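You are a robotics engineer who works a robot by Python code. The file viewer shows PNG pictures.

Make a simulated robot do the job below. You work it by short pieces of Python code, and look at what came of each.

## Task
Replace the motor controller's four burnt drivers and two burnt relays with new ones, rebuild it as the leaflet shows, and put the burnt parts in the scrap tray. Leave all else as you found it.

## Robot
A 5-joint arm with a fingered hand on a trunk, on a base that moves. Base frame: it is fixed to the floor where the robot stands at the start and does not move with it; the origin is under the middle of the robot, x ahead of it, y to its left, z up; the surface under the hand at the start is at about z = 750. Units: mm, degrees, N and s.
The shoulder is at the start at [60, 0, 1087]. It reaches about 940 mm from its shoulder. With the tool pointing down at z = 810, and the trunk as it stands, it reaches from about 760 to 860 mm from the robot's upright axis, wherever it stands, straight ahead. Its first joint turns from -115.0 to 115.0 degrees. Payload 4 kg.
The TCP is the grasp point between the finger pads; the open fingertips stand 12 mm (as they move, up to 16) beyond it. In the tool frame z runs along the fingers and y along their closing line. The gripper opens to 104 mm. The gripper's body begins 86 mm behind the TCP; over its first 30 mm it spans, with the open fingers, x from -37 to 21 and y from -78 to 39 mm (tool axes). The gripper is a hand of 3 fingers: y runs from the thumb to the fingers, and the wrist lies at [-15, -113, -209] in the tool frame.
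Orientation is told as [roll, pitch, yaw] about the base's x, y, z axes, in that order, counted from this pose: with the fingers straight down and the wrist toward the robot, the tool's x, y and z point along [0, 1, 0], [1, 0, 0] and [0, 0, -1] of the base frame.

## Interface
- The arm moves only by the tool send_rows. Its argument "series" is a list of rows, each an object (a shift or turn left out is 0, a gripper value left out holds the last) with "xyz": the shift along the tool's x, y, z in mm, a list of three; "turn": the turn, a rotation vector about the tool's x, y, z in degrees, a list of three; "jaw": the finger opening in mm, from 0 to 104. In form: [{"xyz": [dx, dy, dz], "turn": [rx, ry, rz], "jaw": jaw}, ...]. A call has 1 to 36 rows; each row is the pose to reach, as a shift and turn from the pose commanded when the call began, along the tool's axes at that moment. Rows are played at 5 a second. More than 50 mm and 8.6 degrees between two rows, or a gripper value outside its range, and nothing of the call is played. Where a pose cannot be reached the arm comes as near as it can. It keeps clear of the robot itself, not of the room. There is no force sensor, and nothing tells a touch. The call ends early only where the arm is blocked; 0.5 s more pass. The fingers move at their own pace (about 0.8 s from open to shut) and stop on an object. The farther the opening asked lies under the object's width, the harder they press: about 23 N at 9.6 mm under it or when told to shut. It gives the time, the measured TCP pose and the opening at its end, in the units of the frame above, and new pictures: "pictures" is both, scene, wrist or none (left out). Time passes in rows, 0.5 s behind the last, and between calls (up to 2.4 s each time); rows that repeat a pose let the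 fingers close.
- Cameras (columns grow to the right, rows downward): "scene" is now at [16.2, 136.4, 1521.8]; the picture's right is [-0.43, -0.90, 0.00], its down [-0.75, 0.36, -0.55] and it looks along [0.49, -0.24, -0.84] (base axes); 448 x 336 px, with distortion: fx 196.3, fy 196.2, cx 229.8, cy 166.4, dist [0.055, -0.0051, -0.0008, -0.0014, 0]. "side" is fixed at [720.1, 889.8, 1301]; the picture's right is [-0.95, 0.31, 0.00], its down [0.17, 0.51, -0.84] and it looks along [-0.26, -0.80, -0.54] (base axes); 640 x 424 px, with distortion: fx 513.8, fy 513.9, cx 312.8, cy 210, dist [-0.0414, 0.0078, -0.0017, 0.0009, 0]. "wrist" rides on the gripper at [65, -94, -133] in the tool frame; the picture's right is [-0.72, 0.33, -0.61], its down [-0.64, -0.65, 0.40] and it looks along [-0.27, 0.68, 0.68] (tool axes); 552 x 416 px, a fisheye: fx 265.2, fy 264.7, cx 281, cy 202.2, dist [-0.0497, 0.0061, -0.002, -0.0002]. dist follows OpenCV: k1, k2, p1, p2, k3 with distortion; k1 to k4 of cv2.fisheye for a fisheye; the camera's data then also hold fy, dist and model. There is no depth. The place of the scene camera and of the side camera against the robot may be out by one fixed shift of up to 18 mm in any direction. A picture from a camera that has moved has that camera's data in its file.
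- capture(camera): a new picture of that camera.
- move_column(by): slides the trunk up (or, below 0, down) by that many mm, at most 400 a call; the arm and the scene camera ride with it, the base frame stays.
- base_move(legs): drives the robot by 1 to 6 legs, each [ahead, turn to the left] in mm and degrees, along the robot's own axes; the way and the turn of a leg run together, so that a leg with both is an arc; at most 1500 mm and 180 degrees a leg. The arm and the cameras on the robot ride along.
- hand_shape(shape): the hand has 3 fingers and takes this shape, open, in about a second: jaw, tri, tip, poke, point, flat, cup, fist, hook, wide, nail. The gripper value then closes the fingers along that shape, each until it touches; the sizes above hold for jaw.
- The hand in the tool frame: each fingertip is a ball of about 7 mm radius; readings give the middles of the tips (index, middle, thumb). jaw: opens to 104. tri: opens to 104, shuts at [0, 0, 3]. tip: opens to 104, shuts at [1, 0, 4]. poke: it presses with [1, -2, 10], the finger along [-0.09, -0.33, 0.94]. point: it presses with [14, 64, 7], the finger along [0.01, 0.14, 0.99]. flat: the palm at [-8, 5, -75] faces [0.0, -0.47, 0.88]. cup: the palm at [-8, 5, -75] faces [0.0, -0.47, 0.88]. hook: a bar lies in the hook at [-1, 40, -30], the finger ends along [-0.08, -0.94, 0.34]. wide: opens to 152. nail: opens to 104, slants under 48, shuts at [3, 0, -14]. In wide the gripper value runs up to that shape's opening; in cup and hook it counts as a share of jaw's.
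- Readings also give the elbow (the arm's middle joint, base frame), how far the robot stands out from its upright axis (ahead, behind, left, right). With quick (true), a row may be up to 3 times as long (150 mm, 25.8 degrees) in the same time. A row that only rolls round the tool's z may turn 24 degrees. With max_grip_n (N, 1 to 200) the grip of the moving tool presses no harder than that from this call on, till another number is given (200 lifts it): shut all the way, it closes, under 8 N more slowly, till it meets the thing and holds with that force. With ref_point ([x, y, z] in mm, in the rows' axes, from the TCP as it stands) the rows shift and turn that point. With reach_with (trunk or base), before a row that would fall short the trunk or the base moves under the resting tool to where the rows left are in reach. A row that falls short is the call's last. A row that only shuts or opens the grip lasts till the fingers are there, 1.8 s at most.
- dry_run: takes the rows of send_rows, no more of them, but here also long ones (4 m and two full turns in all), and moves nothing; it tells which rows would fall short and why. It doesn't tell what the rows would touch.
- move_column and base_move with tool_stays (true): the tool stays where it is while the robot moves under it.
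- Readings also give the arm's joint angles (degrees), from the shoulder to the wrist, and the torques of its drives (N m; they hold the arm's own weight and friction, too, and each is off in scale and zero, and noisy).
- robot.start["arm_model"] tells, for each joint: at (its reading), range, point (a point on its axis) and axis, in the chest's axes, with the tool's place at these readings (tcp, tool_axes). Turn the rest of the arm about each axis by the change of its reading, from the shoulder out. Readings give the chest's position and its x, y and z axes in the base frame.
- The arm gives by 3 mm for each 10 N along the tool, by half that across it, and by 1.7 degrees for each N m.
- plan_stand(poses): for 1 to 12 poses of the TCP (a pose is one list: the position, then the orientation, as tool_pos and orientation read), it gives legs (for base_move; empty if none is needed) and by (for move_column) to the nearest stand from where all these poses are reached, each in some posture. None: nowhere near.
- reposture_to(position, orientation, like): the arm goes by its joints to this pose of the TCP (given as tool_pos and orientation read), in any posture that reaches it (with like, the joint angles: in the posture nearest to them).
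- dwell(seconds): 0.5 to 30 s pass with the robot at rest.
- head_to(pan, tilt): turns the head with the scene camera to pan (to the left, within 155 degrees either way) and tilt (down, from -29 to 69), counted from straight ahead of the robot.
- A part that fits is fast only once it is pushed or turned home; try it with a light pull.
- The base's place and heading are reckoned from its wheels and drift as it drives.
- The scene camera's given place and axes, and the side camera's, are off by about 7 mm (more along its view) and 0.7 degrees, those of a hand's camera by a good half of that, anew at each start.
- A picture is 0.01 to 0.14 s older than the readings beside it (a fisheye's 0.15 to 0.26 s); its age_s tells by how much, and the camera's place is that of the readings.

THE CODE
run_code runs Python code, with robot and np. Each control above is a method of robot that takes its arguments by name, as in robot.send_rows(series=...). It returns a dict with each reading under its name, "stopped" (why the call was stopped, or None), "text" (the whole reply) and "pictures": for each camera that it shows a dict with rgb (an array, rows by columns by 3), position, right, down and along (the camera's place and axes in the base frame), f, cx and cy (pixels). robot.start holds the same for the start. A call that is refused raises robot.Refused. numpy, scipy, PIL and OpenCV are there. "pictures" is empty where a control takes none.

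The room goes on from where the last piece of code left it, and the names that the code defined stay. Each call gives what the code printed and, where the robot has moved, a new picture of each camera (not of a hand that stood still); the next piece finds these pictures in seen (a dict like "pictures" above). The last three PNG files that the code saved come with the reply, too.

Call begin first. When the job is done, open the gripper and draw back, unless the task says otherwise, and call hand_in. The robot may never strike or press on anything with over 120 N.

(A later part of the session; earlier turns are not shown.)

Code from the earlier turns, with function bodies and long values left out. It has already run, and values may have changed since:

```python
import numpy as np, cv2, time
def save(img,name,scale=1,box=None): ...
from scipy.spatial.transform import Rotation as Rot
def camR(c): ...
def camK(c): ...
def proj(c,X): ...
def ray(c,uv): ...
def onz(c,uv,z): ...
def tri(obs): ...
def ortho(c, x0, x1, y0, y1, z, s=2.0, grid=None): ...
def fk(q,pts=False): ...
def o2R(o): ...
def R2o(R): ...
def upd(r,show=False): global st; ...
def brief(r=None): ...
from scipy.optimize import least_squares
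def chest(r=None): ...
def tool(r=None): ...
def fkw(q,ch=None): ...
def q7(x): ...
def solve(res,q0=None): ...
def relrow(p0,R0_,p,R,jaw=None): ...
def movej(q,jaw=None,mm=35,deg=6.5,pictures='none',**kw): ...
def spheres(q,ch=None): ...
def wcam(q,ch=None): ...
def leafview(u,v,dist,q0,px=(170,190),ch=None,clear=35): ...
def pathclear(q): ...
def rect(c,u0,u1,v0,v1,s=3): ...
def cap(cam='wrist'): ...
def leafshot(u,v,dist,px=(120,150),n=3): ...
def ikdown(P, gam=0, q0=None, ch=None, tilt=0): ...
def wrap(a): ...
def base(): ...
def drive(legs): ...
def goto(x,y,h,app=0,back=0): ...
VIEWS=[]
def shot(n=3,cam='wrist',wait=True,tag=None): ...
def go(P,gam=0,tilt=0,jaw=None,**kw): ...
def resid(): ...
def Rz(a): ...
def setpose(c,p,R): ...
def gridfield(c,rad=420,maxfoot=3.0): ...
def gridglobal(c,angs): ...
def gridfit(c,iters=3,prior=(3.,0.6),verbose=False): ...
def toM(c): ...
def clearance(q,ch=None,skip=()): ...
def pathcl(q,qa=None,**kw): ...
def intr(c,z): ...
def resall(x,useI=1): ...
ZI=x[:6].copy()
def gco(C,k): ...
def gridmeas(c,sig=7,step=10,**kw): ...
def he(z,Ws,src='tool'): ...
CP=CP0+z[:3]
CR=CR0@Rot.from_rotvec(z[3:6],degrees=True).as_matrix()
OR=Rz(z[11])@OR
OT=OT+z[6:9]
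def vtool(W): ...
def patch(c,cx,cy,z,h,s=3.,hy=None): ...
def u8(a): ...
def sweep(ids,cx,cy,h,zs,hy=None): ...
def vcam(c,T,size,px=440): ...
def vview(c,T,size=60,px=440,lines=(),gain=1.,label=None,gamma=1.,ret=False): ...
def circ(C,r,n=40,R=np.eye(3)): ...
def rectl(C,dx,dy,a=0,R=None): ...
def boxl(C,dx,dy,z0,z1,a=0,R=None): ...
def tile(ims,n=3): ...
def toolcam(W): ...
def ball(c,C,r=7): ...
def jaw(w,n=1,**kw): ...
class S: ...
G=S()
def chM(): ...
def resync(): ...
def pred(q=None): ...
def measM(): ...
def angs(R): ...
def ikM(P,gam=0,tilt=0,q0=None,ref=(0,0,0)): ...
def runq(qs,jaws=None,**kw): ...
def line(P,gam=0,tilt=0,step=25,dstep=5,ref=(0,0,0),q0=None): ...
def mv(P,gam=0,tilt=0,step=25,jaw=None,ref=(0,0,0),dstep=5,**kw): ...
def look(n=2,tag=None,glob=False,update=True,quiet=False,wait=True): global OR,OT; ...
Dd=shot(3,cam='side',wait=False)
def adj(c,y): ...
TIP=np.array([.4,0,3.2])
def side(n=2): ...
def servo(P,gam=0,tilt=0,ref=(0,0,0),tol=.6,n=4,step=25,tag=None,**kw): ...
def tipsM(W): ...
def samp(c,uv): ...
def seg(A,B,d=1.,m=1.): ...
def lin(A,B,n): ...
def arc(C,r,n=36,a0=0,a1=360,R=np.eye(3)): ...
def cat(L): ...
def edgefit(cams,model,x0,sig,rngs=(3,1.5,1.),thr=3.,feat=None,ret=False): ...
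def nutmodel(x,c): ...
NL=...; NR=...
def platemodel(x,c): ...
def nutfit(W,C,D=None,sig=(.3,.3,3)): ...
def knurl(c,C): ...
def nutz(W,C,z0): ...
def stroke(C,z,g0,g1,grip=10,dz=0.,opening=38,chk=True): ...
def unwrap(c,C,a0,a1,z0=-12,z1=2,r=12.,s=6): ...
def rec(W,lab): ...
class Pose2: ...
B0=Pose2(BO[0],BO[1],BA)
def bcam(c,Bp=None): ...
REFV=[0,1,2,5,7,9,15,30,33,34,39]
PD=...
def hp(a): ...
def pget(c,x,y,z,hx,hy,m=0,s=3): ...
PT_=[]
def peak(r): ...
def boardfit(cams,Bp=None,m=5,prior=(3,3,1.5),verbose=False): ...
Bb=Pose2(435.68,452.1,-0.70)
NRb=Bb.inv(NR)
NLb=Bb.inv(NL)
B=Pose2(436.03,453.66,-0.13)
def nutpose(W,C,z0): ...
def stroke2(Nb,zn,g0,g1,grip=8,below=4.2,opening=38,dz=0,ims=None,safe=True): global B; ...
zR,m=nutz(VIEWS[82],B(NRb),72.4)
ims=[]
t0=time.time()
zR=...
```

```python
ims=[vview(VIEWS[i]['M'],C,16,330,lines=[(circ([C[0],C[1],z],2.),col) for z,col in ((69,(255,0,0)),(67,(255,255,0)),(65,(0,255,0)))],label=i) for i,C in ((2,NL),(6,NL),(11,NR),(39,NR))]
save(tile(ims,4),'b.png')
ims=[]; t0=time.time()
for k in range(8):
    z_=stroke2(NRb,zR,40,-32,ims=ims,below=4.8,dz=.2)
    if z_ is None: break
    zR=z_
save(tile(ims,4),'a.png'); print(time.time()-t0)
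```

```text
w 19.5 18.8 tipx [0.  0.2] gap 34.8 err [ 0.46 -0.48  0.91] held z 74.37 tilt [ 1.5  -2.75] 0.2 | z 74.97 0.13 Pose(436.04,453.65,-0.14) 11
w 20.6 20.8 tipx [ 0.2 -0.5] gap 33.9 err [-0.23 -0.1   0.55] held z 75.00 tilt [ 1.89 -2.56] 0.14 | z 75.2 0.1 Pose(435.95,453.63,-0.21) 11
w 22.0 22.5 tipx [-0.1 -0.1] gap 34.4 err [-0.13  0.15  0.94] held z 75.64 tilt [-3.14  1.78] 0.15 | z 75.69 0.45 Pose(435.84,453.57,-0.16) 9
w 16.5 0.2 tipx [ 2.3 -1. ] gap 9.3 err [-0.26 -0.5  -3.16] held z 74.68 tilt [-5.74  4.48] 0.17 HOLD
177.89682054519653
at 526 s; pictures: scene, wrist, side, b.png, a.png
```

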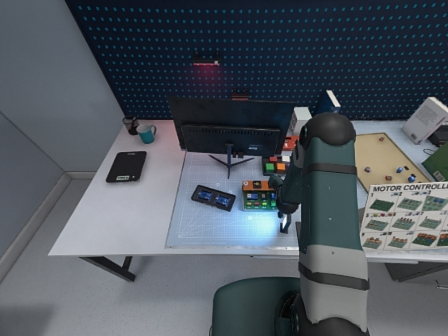

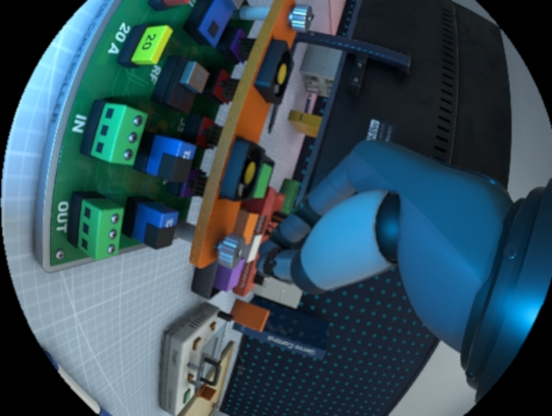

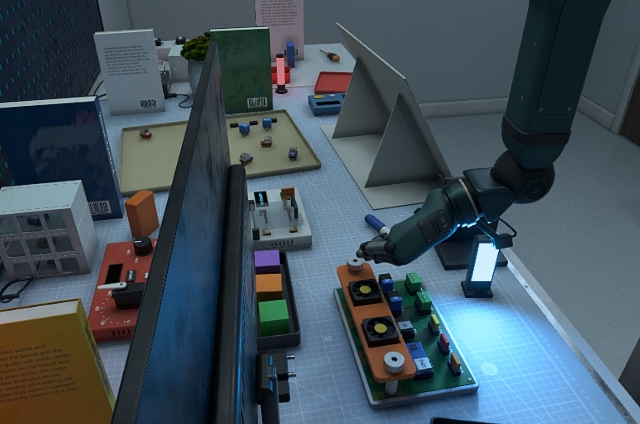

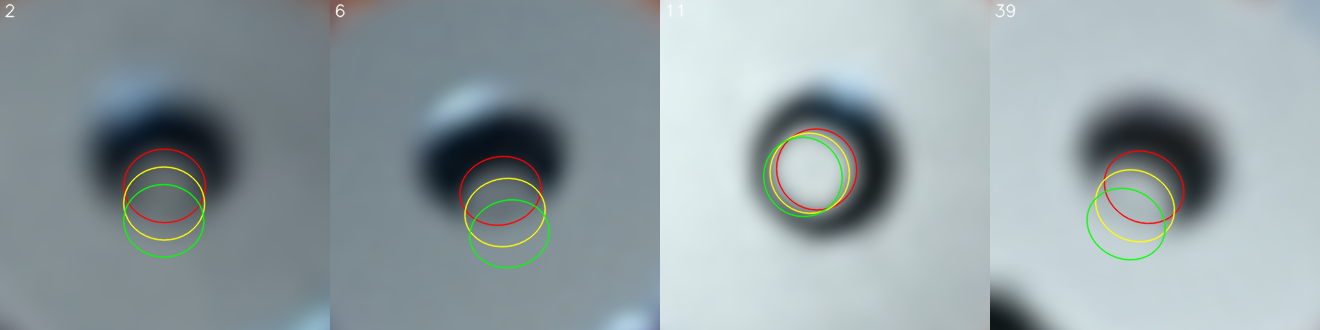

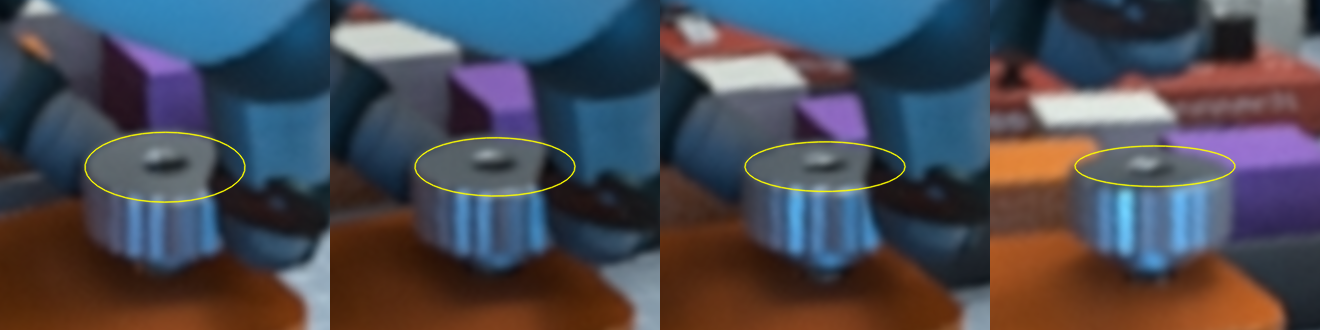

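```python
print(st['text']); print('G.q',G.q,'dp',G.dp,'dR',Rot.from_matrix(G.dR).as_rotvec(degrees=True))
for W in VIEWS[-20:]: print(W['id'],W['p'],angs(W['R']),W['st']['joint angles'],W['st']['chest position'],W['info']['n'],W['info'].get('inl'),W['info'].get('dx'))
D=side(); save(np.hstack([D['rgb'][150:330,400:560],Dd['rgb'][150:330,400:560]]),'a.png',4)
```

```text
time: 525.6
tool_pos: [448.9, 324.3, 850.0]
orientation: [-55.3, 0.5, 32.7]
gripper_width: 0.2
shape: tip
fingertips: [[2.3, 3.5, 4.3], [-9.1, -3.1, -59.5], [-1.0, -5.1, 2.7]]
joint angles: [7.1, 55.4, 0.0, 123.9, 0.0, -61.9, -67.8]
joint torques: [0.54, -14.75, -0.33, -2.64, -0.09, -0.85, 0.13]
elbow: [225.9, 412.0, 1339.1]
trunk travel left (down, up): [-687.0, 303.0]
robot x, y, heading: [-121.7, 494.2, -7.8]
stands out: [611.0, 286.0, 326.0, 326.0]
chest position: [-123.5, 498.0, 1173.6]
chest axes: [[0.9904, -0.138, -0.0001], [0.138, 0.9904, -0.0001], [0.0001, 0.0001, 1.0]]
head pan, tilt: [0.1, 50.0]
G.q [  6.89  55.69   0.   124.15   0.   -62.43 -67.81] dp [ 1.87 -1.23  5.81] dR [ 0.27 -0.27 -0.19]
123 [433.53 359.65  71.7 ] [-54.9   40.05   0.11] [14.8, 57.8, 0.0, 118.7, 0.0, -48.9, 54.3] [-122.9, 497.8, 1174.8] 733 0.96 [-0.93  0.71  0.03  0.   -0.01 -0.  ]
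124 [433.55 358.69  72.6 ] [-54.95  40.02   0.14] [14.9, 57.6, 0.0, 118.8, 0.0, -48.8, 54.3] [-122.9, 497.8, 1174.8] 726 0.96 [-0.86  0.75 -0.32 -0.04  0.    0.04]
125 [435.32 361.05  73.21] [ 26.19 -32.04   0.19] [9.1, 53.0, 0.0, 115.6, 0.0, -36.1, -45.9] [-122.7, 497.7, 1174.8] 623 0.95 [-1.05  0.42 -0.28 -0.06 -0.06 -0.04]
126 [434.71 361.4   73.63] [ 26.22 -32.03   0.15] [9.1, 52.9, 0.0, 115.7, 0.0, -36.0, -46.0] [-122.9, 497.9, 1174.8] 616 0.96 [-0.94  0.63 -0.36 -0.   -0.12 -0.08]
127 [434.73 358.17  71.3 ] [-54.91  39.88   0.08] [14.9, 57.8, 0.0, 118.4, 0.0, -48.5, 54.2] [-122.9, 497.8, 1174.8] 715 0.95 [-0.99  0.59 -0.33 -0.02  0.03  0.03]
128 [433.23 359.5   72.74] [-54.91  40.28   0.37] [14.8, 57.7, 0.0, 119.0, 0.0, -49.4, 54.3] [-122.9, 497.8, 1174.8] 732 0.96 [-0.66  0.41 -0.33  0.   -0.05 -0.01]
129 [435.55 360.96  74.08] [ 27.04 -32.98   0.05] [9.1, 53.1, 0.0, 115.8, 0.0, -36.8, -47.1] [-122.8, 497.5, 1174.8] 627 0.97 [-0.78  1.09  0.28 -0.04 -0.1   0.  ]
130 [434.55 361.7   73.43] [ 26.98 -32.88   0.08] [9.0, 53.1, 0.0, 115.9, 0.0, -36.9, -47.0] [-122.9, 497.9, 1174.8] 613 0.96 [-1.09  0.62 -0.15  0.   -0.05 -0.09]
131 [434.32 358.84  73.68] [-54.47  39.93   0.95] [14.8, 57.7, 0.0, 118.9, 0.0, -49.4, 53.6] [-122.9, 497.8, 1174.8] 722 0.96 [-0.35  0.25  0.32 -0.11 -0.14 -0.  ]
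132 [434.63 359.    71.25] [-54.49  40.17   1.15] [14.8, 58.2, 0.0, 118.6, 0.0, -50.1, 53.6] [-122.9, 497.8, 1174.8] 707 0.95 [-0.91  0.53 -0.42 -0.01  0.03 -0.02]
133 [433.74 359.51  72.17] [-53.64  40.1    2.74] [14.8, 58.5, 0.0, 119.0, 0.0, -51.9, 52.3] [-122.9, 497.8, 1174.8] 688 0.95 [-0.85  0.9  -0.28 -0.05 -0.04  0.07]
134 [434.48 361.52  74.21] [ 29.92 -37.63   1.16] [8.8, 54.2, 0.0, 117.5, 0.0, -43.4, -51.1] [-122.6, 497.9, 1174.9] 563 0.98 [-0.96  0.8  -0.21  0.01 -0.01 -0.05]
135 [433.42 361.77  75.1 ] [ 29.85 -37.57   1.21] [8.8, 54.1, 0.0, 117.7, 0.0, -43.3, -50.9] [-123.5, 498.0, 1173.5] 557 0.98 [-0.    0.74  1.53 -0.1  -0.18  0.  ]
136 [433.61 359.52  72.89] [-52.67  40.4    5.34] [14.7, 59.4, 0.0, 119.3, 0.0, -55.3, 50.6] [-123.5, 497.9, 1173.5] 648 0.95 [-0.08  0.29  1.34 -0.05 -0.06 -0.01]
137 [434.09 361.99  75.3 ] [ 32.67 -41.82   1.3 ] [8.5, 55.2, 0.0, 118.6, 0.0, -48.1, -55.0] [-123.1, 497.8, 1173.5] 521 0.93 [ 0.13  0.62  1.28 -0.03 -0.18 -0.04]
138 [433.37 362.2   75.55] [ 32.61 -41.75   1.33] [8.5, 55.1, 0.0, 118.6, 0.0, -48.1, -54.9] [-123.5, 498.0, 1173.5] 538 0.95 [-0.75  0.77  0.75 -0.02 -0.04 -0.04]
139 [433.44 360.5   75.19] [-50.71  40.16   9.81] [14.6, 60.6, 0.0, 119.7, 0.0, -60.4, 47.2] [-123.5, 497.9, 1173.5] 627 0.92 [-0.11  0.88  1.47 -0.03  0.03  0.04]
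140 [435.03 361.41  76.13] [-48.41  39.64  15.32] [14.3, 62.6, 0.0, 119.4, 0.0, -66.2, 43.1] [-123.9, 498.0, 1174.8] 577 0.95 [-0.16  0.39  0.36 -0.04 -0.04  0.01]
141 [433.7  362.25  78.57] [-46.51  39.04  20.92] [14.2, 64.5, 0.0, 119.6, 0.0, -72.7, 39.2] [-123.9, 498.1, 1174.8] 543 0.95 [ 0.31  0.8   0.36 -0.01  0.01  0.06]
142 [426.09 370.28  99.84] [ 40.96 -55.46  -0.49] [7.1, 55.4, 0.0, 123.9, 0.0, -61.9, -67.8] [-123.5, 498.0, 1173.6] 557 0.93 [-0.13  1.07  0.93 -0.1  -0.15  0.04]
at 526 s; pictures: a.png
```

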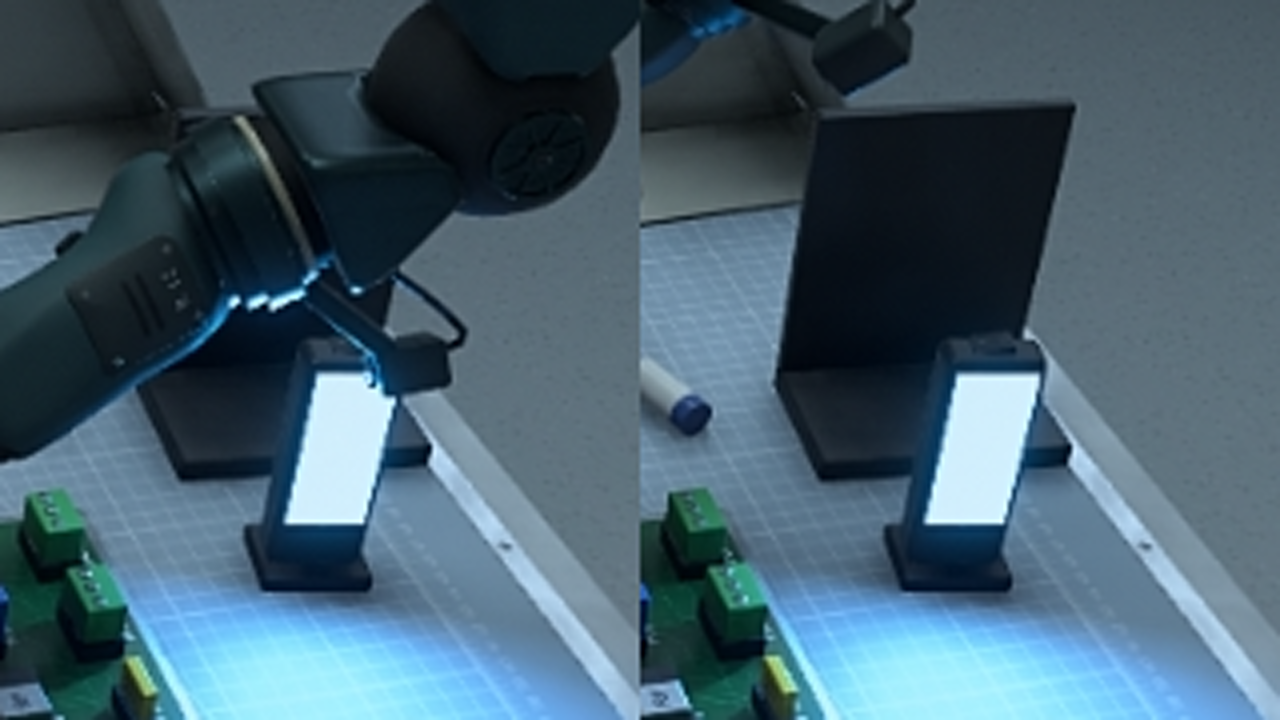

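```python
print('singular values of dR',np.linalg.svd(G.dR)[1])
def orth(A): u,s,vt=np.linalg.svd(A); return u@vt
def look(n=2,tag=None,glob=False,update=True,quiet=False,wait=True):
    global OR,OT
    W=shot(n,tag=tag,wait=wait); p,R=measM(); R=orth(R); c=intr(setpose(W,p+R@CP,R@CR),ZI)
    if glob:
        Rc,t,info=gridglobal(c,np.arange(-4,4,.1)); print('global',info); c=setpose(c,Rc@c['position']+t,Rc@camR(c))
    cc,info=gridfit(c,iters=3 if glob else 2,prior=(1.5,.3) if not glob else (3,.6)); W['M']=cc; W['info']=info
    pv,Rv=vtool(W); W['p'],W['R']=pv,Rv
    if glob:
        dy=Rot.from_matrix(Rv@R.T).as_rotvec(degrees=True)[2]; Rc=Rz(dy); OT=Rc@(OT-p)+pv; OR=orth(Rc@OR); resync()
    pp,Rp=pred(); W['err']=pv-pp; W['q']=G.q.copy()
    if not quiet or info['n']<150 or info.get('inl',0)<.8: print('#%d'%W['id'],'tool',pv,'ang',angs(Rv),'err',pv-pp,'w',st['gripper_width'],'| n',info['n'],info.get('med'),info.get('inl'),info.get('dx'))
    if update:
        G.dp=G.dp+pv-pp; G.dR=orth(Rv@(G.C@fk(G.q)[1]).T)
        assert np.linalg.norm(G.dp)<12 and np.degrees(Rot.from_matrix(G.dR).magnitude())<3,('correction too large',G.dp)
    return W
OBS=[('lamp',(212,352,0),(264,400,112)),('bookend',(145,243,0),(268,264,150)),('monitor',(560,345,40),(680,900,460)),('easel',(90,-330,0),(300,135,270))]
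def clearM(q):
    X,rr=spheres(q,(G.c,G.C)); best=(1e9,None)
    for n,a,b in OBS:
        d=np.linalg.norm(np.maximum(np.maximum(np.array(a)-X,X-np.array(b)),0),axis=1)-rr
        if d.min()<best[0]: best=(round(float(d.min())),n,int(d.argmin()))
    return best
def runq(qs,jaws=None,guard=8,**kw):
    r=None; c0=clearM(G.q)[0]
    for q in qs:
        cl=clearM(q); assert cl[0]>=min(guard,c0-1),('too near',cl,q)
    for i in range(0,len(qs),36):
        p0,Ra=fk(G.q); part=qs[i:i+36]
        rows=[relrow(p0,Ra,*fk(q),None if jaws is None else jaws[i+k]) for k,q in enumerate(part)]
        r=upd(robot.send_rows(series=rows,**kw)); G.q=np.array(part[-1])
        if r['stopped']:
            print(r['text']); resync(); raise RuntimeError('stopped')
    return r
G.dR=np.eye(3); G.dp=np.zeros(3); W=look(); print(clearM(G.q))
p,R=pred(); a=angs(R)
mv(p+[10,0,30],a[1],a[2],step=8); print(clearM(G.q))
mv(p+[10,0,30],-32,0,jaw=38); print(clearM(G.q)); look()
C=B(NRb); mv([*C[:2],95],-32,ref=TIP); W=look(); B,bi=boardfit(W['M']); print(B,bi,nutz(W,B(NRb),75.5),nutpose(W,B(NRb),75.5))
save(vview(W['M'],[*C[:2],70],60,600,lines=[circ([*C[:2],75.5],12.1)],gamma=.8),'a.png')
```

```text
singular values of dR [11.9   0.13  0.  ]
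#143 tool [426.12 370.29  99.95] ang [ 40.95 -55.45  -0.48] err [ 1.65 -1.73  2.75] w 0.2 | n 552 0.1 0.93 [-0.1   1.1   1.04 -0.09 -0.14  0.03]
(-5, 'lamp', 9)
(18, 'lamp', 9)
(80, 'lamp', 9)
#144 tool [435.15 370.71 129.62] ang [ 27.38 -32.06  -0.17] err [-0.98  0.42 -0.33] w 37.1 | n 930 0.116 0.96 [-0.28  1.18  1.39 -0.05  0.03  0.05]
#145 tool [434.54 361.66  99.04] ang [ 26.39 -32.27   0.27] err [-0.36  0.36  1.11] w 37.1 | n 800 0.111 0.95 [ 0.11  0.66  1.1  -0.06 -0.14  0.03]
Pose(435.96,453.77,-0.07) {'n': 11, 'med': 0.09} (75.38, 0.08) (array([437.95, 359.12,  73.57,  -0.01,  -2.2 ]), {'n': 66, 'of': 72, 'med': 0.12, 'sd': array([0.94, 0.48, 0.75, 0.69, 0.82])})
at 531 s; pictures: scene, wrist, side, a.png
```

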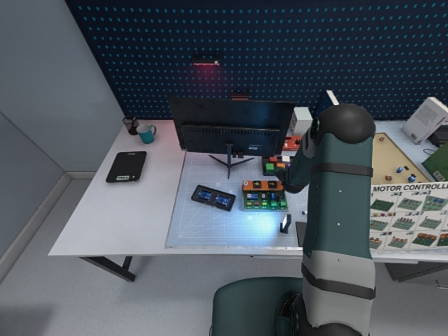

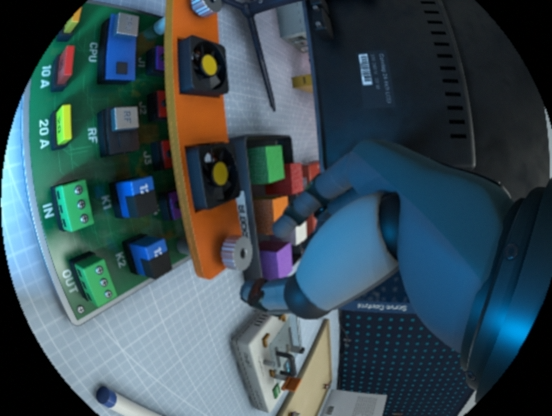

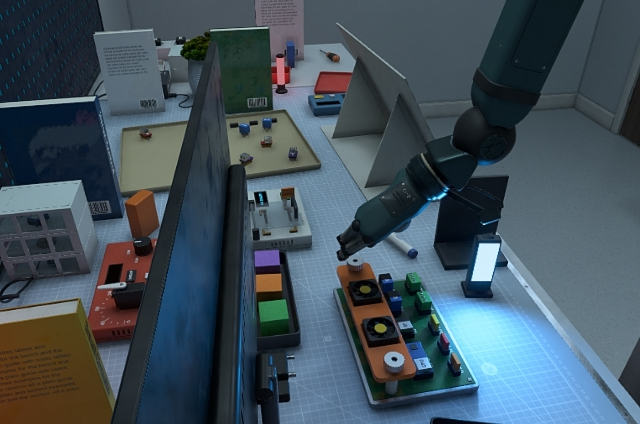

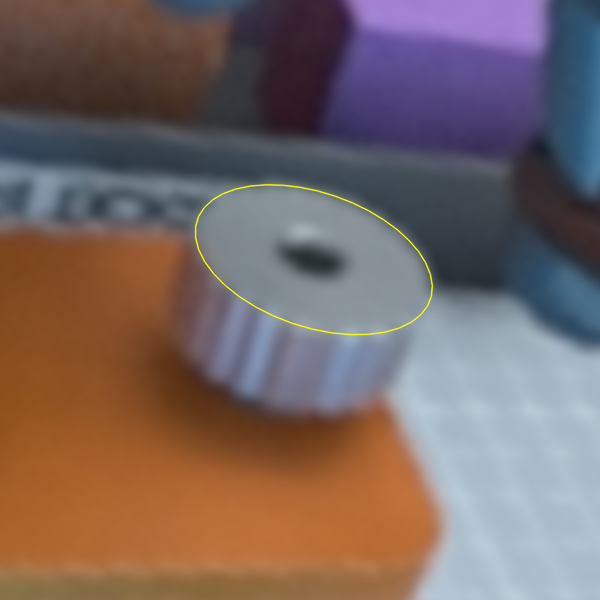

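```python
zR=75.4
ims=[]; t0=time.time()
for k in range(8):
    z_=stroke2(NRb,zR,40,-32,ims=ims,below=4.5,dz=.2)
    if z_ is None: break
    zR=z_
save(tile(ims,4),'a.png'); print(time.time()-t0,angs(VIEWS[-1]['R']))
```

```text
w 16.8 15.3 tipx [ 0.3 -1.1] gap 33.5 err [ 0.09 -0.17  0.18] held z 75.35 tilt [ 1.17 -2.06] 0.13 | z 75.6 0.11 Pose(436.00,453.72,-0.14) 12
w 19.5 21.3 tipx [0.8 0. ] gap 33.9 err [ 0.13  0.64 -0.13] held z 76.25 tilt [-3.68 -3.55] 0.18 HOLD
79.59162163734436 [ 26.1  -31.95   0.39]
at 561 s; pictures: scene, wrist, side, a.png
```

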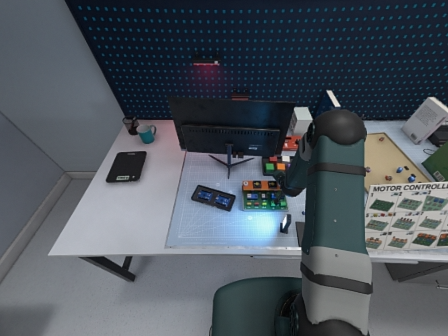

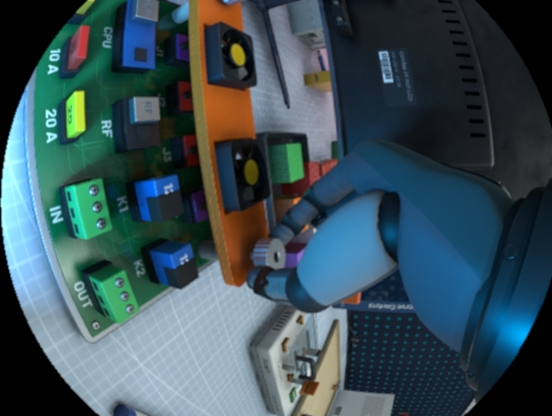

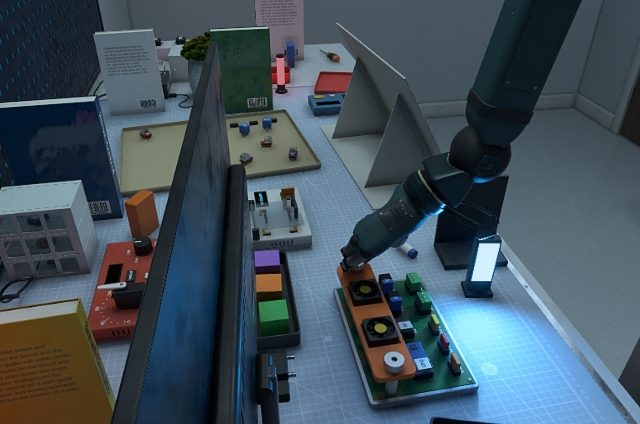

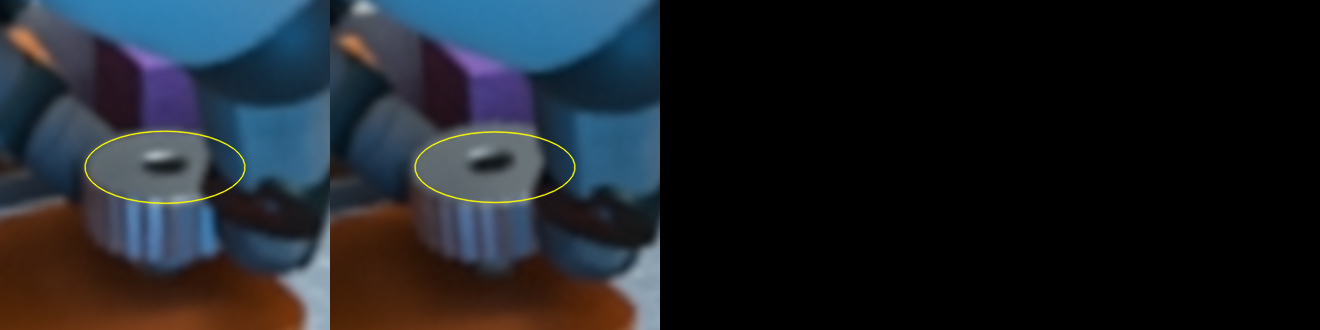

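```python
C=B(NRb); ims=[]
def nshot(W,C,z,lab=''): return vview(W['M'],[*C[:2],z],50,330,lines=[circ([*C[:2],z],12.1)],label=lab)
mv([*C[:2],71.1],-26,ref=TIP,dstep=3); W=look(update=False); print(nutpose(W,C,76)[0]); ims.append(nshot(W,C,75.7,'held'))
jaw(38,max_grip_n=5); W=look(update=False); print(nutpose(W,C,76)[0],nutz(W,C,75.7)); ims.append(nshot(W,C,75.7,'open'))
W=servo(np.array([*C[:2],71.]),0,ref=TIP,tol=.5); ims.append(nshot(W,C,75.7,'g0'))
D=side(); ims.append(vview(D,[*C[:2],75],50,330,lines=[circ([*C[:2],75.7],12.1)]))
save(tile(ims,4),'a.png')
```

```text
#153 tool [435.59 361.5   73.84] ang [ 20.82 -26.04   0.24] err [ 0.26  0.29 -0.31] w 21.3 | n 733 0.116 0.93 [-0.1   1.02  1.01 -0.01 -0.06 -0.01]
[435.74 360.6   76.19  -2.74  -0.31]
#154 tool [435.66 361.24  73.5 ] ang [ 20.85 -26.08   0.27] err [ 0.33  0.04 -0.66] w 39.0 | n 710 0.116 0.93 [-0.5   0.78  1.09 -0.04 -0.11  0.01]
[435.89 359.21  75.09   0.68  -1.59] (75.65, 0.3)
#158 servo [435.71 360.23  71.  ] e [ 1.01  0.54 -0.03] ang [-12.02   0.06  -0.05] it 4 w 39.0 n 1102 0.96
at 570 s; pictures: scene, wrist, side, a.png
```

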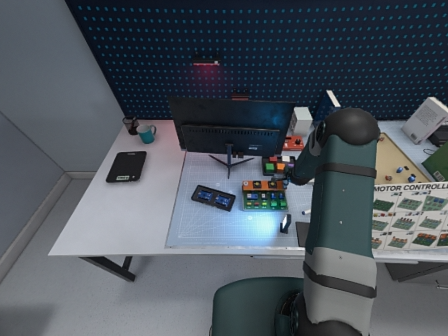

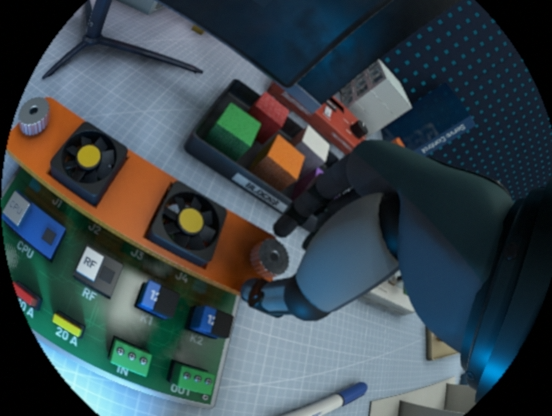

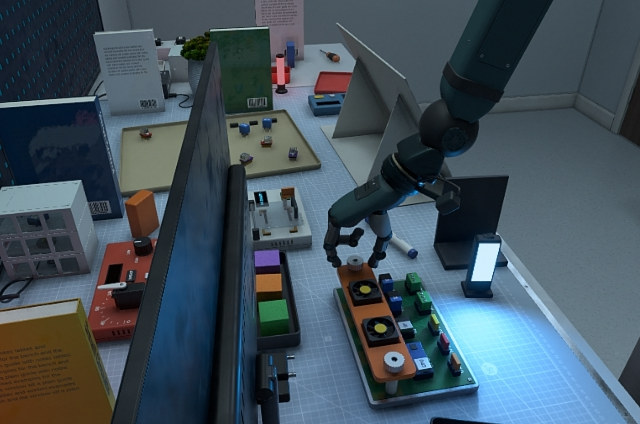

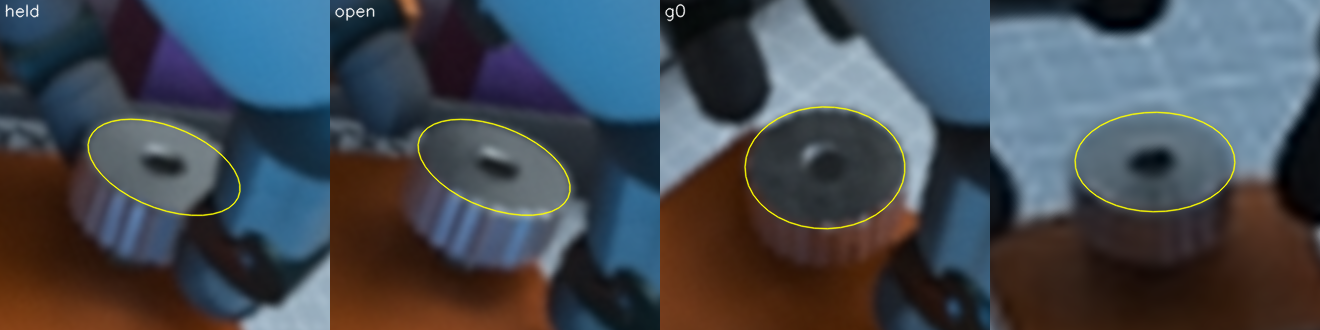

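```python
W=servo(np.array([*C[:2],72.6]),0,ref=TIP,tol=.6)
jaw(0,max_grip_n=5); Wg=look(update=False); print(st['fingertips'])
mv([*C[:2],76.6],0,ref=TIP,step=1.5); W1=look(update=False)
ims=[nshot(Wg,C,75.7,'grip'),nshot(W1,C,79.7,'up4')]
x,info=nutpose(W1,C,79.5); print(x,info)
D=side(); ims.append(vview(D,[*C[:2],75],50,330,lines=[circ([*C[:2],79.7],12.1)]))
save(tile(ims,3),'a.png')
```

```text
#159 servo [435.71 360.23  72.6 ] e [ 0.09 -0.28  0.14] ang [-11.84  -0.14  -0.03] it 1 w 39.0 n 1104 0.96
#160 tool [436.23 359.53  75.78] ang [-11.84  -0.13   0.  ] err [ 0.52 -0.02 -0.16] w 20.0 | n 1126 0.113 0.96 [-0.61  0.68  1.26 -0.01 -0.02  0.06]
[[-0.3, 16.5, 4.3], [-8.8, -3.2, -55.6], [0.0, -18.8, 2.9]]
#161 tool [436.14 359.48  79.65] ang [-11.84  -0.12  -0.03] err [ 0.52 -0.36 -0.15] w 19.5 | n 1148 0.11 0.96 [-0.71  0.64  1.17 -0.02 -0.08  0.06]
[434.64 360.04  79.89   3.48   1.81] {'n': 64, 'of': 72, 'med': 0.18, 'sd': array([0.38, 0.32, 0.61, 0.64, 1.21])}
at 575 s; pictures: scene, wrist, side, a.png
```

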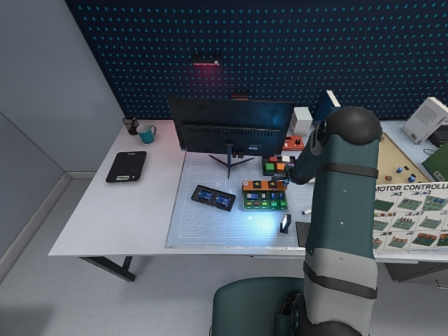

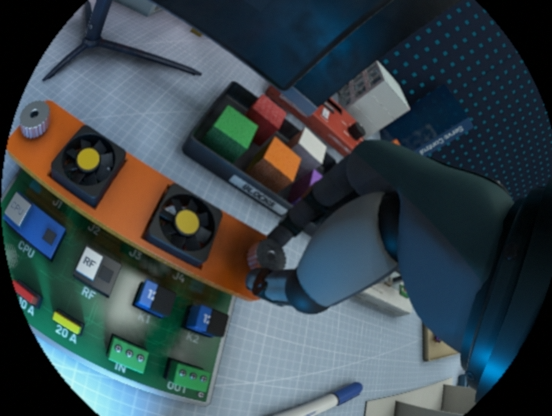

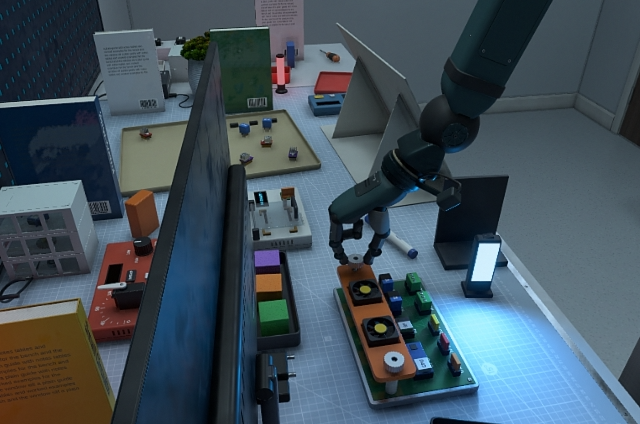

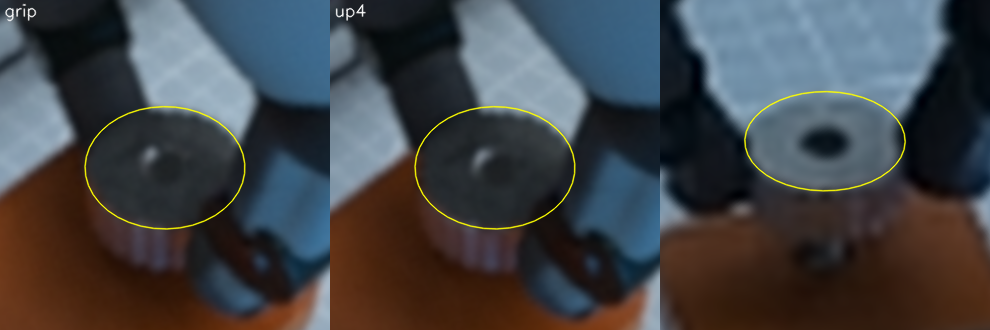

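```python
mv([*C[:2],100],0,ref=TIP,step=8); mv([455,290,100],0,ref=TIP,step=15); mv([455,290,25],0,ref=TIP,step=15)
W=servo(np.array([455,290,14.]),0,ref=TIP,tol=.7,step=5)
mv([455,290,7.0],0,ref=TIP,step=2); W1=look(update=False)
jaw(36,max_grip_n=5); W2=look(update=False)
mv([455,290,45],0,ref=TIP,step=10); W3=look()
x,info=edgefit([W2['M'],W3['M'],side()],nutmodel,[455,290,10,12.1,3.3],[3,3,2,.01,.01]); print(x,info); NUTR=x[:3].copy()
save(tile([nshot(w,NUTR,NUTR[2]) for w in (W1,W2,W3)]),'a.png')
```

```text
#164 servo [455. 290.  14.] e [0.13 0.07 0.21] ang [-18.29  -0.03  -0.31] it 3 w 19.1 n 581 0.96
#165 tool [455.8  289.46  13.27] ang [-18.3   -0.01  -0.23] err [ 0.92 -0.16  3.07] w 19.2 | n 537 0.09 0.98 [-0.24  0.57  1.22  0.03 -0.07 -0.01]
#166 tool [455.99 289.55  12.26] ang [-18.29  -0.02  -0.19] err [ 1.12 -0.07  2.06] w 34.5 | n 522 0.098 0.98 [ 0.07  0.72  1.16  0.   -0.12 -0.01]
#167 tool [453.59 289.82  50.55] ang [-18.29  -0.02  -0.19] err [-1.28  0.2   2.35] w 36.2 | n 956 0.119 0.94 [-0.27  0.22  1.37 -0.   -0.12 -0.01]
[455.43 289.89  13.21  12.1    3.3 ] {'n': 144, 'of': 192, 'med': 0.3, 'sd': array([0.1 , 0.17, 0.22, 0.01, 0.01])}
at 588 s; pictures: scene, wrist, side, a.png
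```

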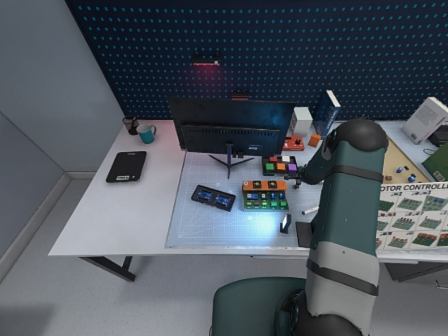

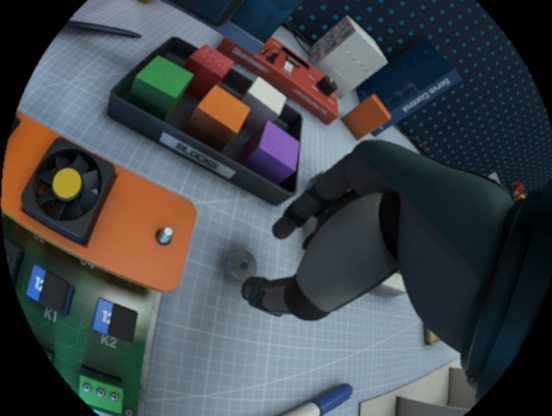

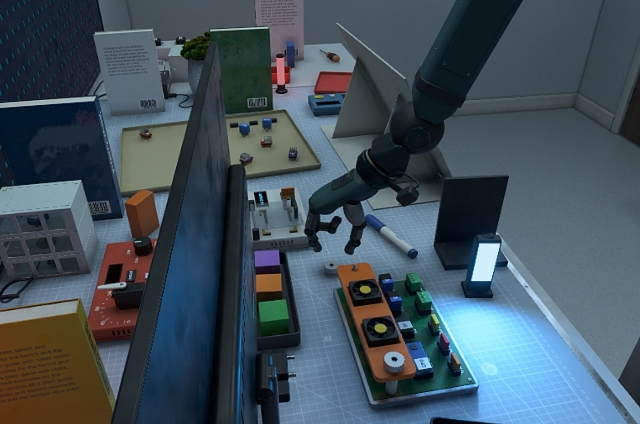

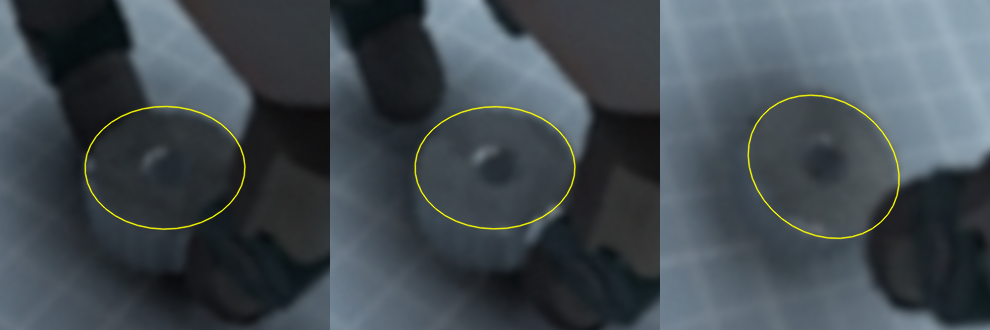

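```python
def stroke2(Nb,zn,g0,g1,grip=8,below=4.6,opening=38,dz=0,ims=None,safe=True):
    global B
    C=B(Nb); z=max(zn-below,66.8)
    mv([*C[:2],z+.3],g0,ref=TIP,dstep=7)
    for i in range(3):
        if i: mv([*C[:2],z],g0,ref=TIP)
        W=look(quiet=True,n=1); e=W['p']+W['R']@TIP-[*C[:2],z]
        if np.abs(e).max()<.9: break
    jaw(0,max_grip_n=grip); w0=st['gripper_width']
    mv([*C[:2],z+dz],g1,ref=TIP,dstep=5.5); w1=st['gripper_width']; t1=np.array(st['fingertips'])
    Wh=look(update=False,quiet=True); Bn,bi=boardfit(Wh['M'])
    xh,ih=nutpose(Wh,Bn(Nb),zn)
    if ims is not None: ims.append(nshot(Wh,Bn(Nb),zn))
    print('w',w0,w1,'tipx',t1[[0,2],0],'gap %.1f'%np.linalg.norm(t1[0]-t1[2]),'err',Wh['err'],'g %.0f'%angs(Wh['R'])[1],'held z %.2f'%xh[2],'tilt',xh[3:],ih['med'],end=' ')
    if safe and (np.hypot(xh[3]-1,xh[4]+2)>3.5 or abs(xh[2]-zn)>1.2 or ih['med']>.4): print('HOLD'); return None
    jaw(opening); W=look(update=False,quiet=True); B,bi=boardfit(W['M']); zn,m=nutz(W,B(Nb),zn); print('| z',zn,m,B,bi['n'])
    return zn
mv([455,290,110],0,ref=TIP,jaw=38); CL=B(NLb); mv([*CL[:2],110],0,ref=TIP); look()
mv([*CL[:2],80],-36,ref=TIP); W=look(); B,bi=boardfit(W['M']); print(B,bi); zL,m=nutz(W,B(NLb),71.3); print(zL,m)
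W=servo(np.array([*CL[:2],80]),40,ref=TIP); mv([*CL[:2],67],40,ref=TIP,step=4)
ims=[]; t0=time.time()
for k in range(4):
    z_=stroke2(NLb,zL,40,-36,ims=ims,dz=.2)
    if z_ is None: break
    zL=z_
save(tile(ims,4),'a.png'); print(time.time()-t0,angs(VIEWS[-1]['R']))
```

```text
#168 tool [437.15 546.86 111.04] ang [ 7.78 -0.16  0.22] err [ 1.26 -0.35 -2.16] w 35.1 | n 1133 0.091 0.99 [-0.6   0.27  1.49 -0.02 -0.13  0.08]
#169 tool [432.54 548.32  84.87] ang [ 49.24 -36.18  -0.  ] err [-2.12 -0.3   2.04] w 35.1 | n 584 0.147 0.97 [-0.78  0.03  1.16 -0.04  0.02 -0.04]
Pose(435.77,453.42,-0.17) {'n': 7, 'med': 0.08}
71.69 0.42
#173 servo [435.83 547.6   80.  ] e [-0.49 -0.3   0.47] ang [-35.44  40.16   0.18] it 4 w 35.1 n 1176 0.97
w 21.4 19.8 tipx [0.7 0.5] gap 34.6 err [ 2.29 -0.66 -0.19] g -36 held z 72.30 tilt [1.4 1.7] 0.11 HOLD
48.36735725402832 [ 49.01 -35.98  -0.1 ]
at 615 s; pictures: scene, wrist, side, a.png
```

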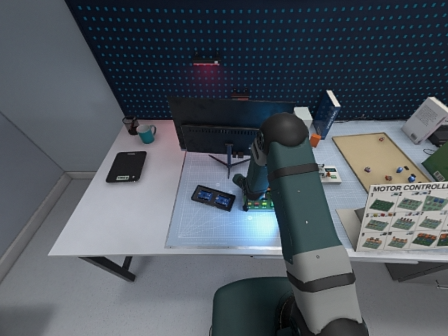

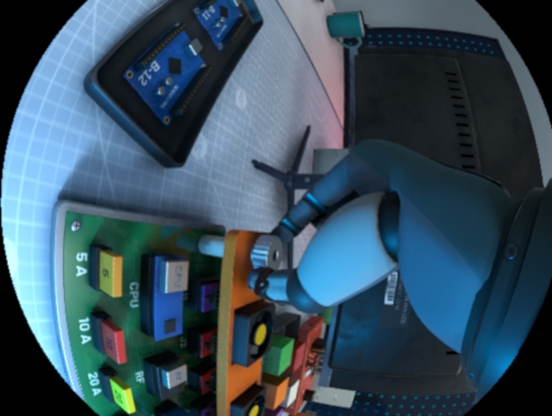

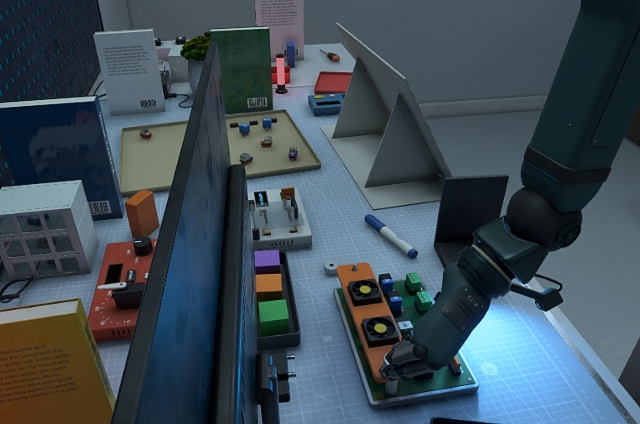

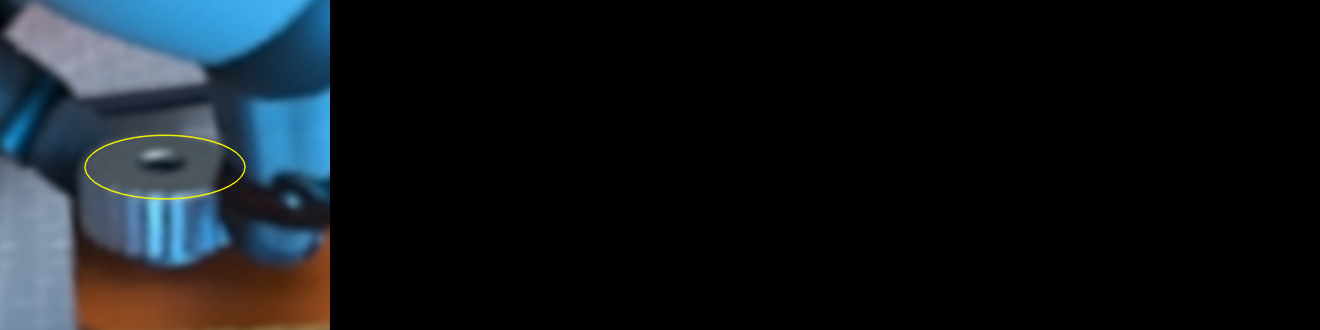

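```python
def stroke3(Nb,zn,g0,g1,grip=8,below=4.6,opening=38,dz=0,ims=None,held=False):
    global B
    C=B(Nb); z=max(zn-below,66.8)
    mv([*C[:2],z+.3],g0,ref=TIP,dstep=7)
    for i in range(3):
        if i: mv([*C[:2],z],g0,ref=TIP)
        W=look(quiet=True,n=1); e=W['p']+W['R']@TIP-[*C[:2],z]
        if np.abs(e).max()<.9: break
    Wa=W
    jaw(0,max_grip_n=grip); w0=st['gripper_width']
    mv([*C[:2],z+dz],g1,ref=TIP,dstep=5.5); w1=st['gripper_width']; t1=np.array(st['fingertips'])
    if held:
        Wh=look(update=False,quiet=True); ims.append(nshot(Wh,C,zn,'held'))
    jaw(opening); W=look(update=False,quiet=True,n=1); Bn,bi=boardfit([W['M'],Wa['M']] if 0 else W['M'])
    if bi['n']>=5: B=Bn
    zn,m=nutz(W,B(Nb),zn)
    if ims is not None: ims.append(nshot(W,B(Nb),zn,zn))
    print('w',w0,w1,'tipx',t1[[0,2],0],'gap %.1f'%np.linalg.norm(t1[0]-t1[2]),'err',W['err'],'g %.0f'%angs(W['R'])[1],'| z',zn,m,B,bi['n'])
    assert abs(angs(W['R'])[1]-g1)<2
    return zn
jaw(38); ims=[]; t0=time.time()
for k in range(10): zL=stroke3(NLb,zL,40,-36,ims=ims,dz=.2)
save(tile(ims,4),'a.png'); print(time.time()-t0)
```

```text
w 21.6 19.8 tipx [-0.5 -1.2] gap 35.0 err [-3.33 -3.38  1.39] g -36 | z 71.86 0.28 Pose(435.76,453.50,-0.18) 7
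w 21.5 21.0 tipx [-0.7  0.4] gap 34.6 err [ 0.54  0.18 -0.15] g -36 | z 72.1 0.37 Pose(435.67,453.47,-0.18) 7
w 23.7 22.0 tipx [0.7 0.1] gap 35.6 err [ 0.61 -0.89 -0.46] g -36 | z 71.87 0.27 Pose(435.67,453.70,-0.18) 7
w 19.5 23.1 tipx [ 0.1 -0.7] gap 35.6 err [-1.1  -0.3   0.52] g -36 | z 71.7 0.44 Pose(435.70,453.44,-0.17) 7
w 19.5 18.9 tipx [-0.1  0.8] gap 36.3 err [-0.04  0.1  -0.2 ] g -36 | z 71.93 0.25 Pose(435.71,453.57,-0.15) 7
w 24.8 21.5 tipx [0.3 0.6] gap 34.4 err [0.04 0.66 0.08] g -35 | z 71.59 0.55 Pose(435.64,453.52,-0.17) 7
w 22.1 19.6 tipx [0.3 1.6] gap 34.0 err [-0.74 -0.7  -0.09] g -35 | z 72.0 0.36 Pose(435.68,453.66,-0.16) 7
w 24.6 20.7 tipx [ 0.3 -0.2] gap 34.8 err [ 0.31  0.14 -0.47] g -36 | z 72.15 0.35 Pose(435.70,453.67,-0.17) 7
w 22.3 22.7 tipx [-0.5  0.5] gap 35.0 err [-1.72 -0.92 -1.05] g -36 | z 71.97 0.2 Pose(435.64,453.54,-0.16) 7
w 23.6 21.9 tipx [-0.7  1.1] gap 34.8 err [-0.96  0.46  1.23] g -36 | z 71.77 0.37 Pose(435.69,453.47,-0.14) 7
525.2764656543732
at 752 s; pictures: scene, wrist, side, a.png
```

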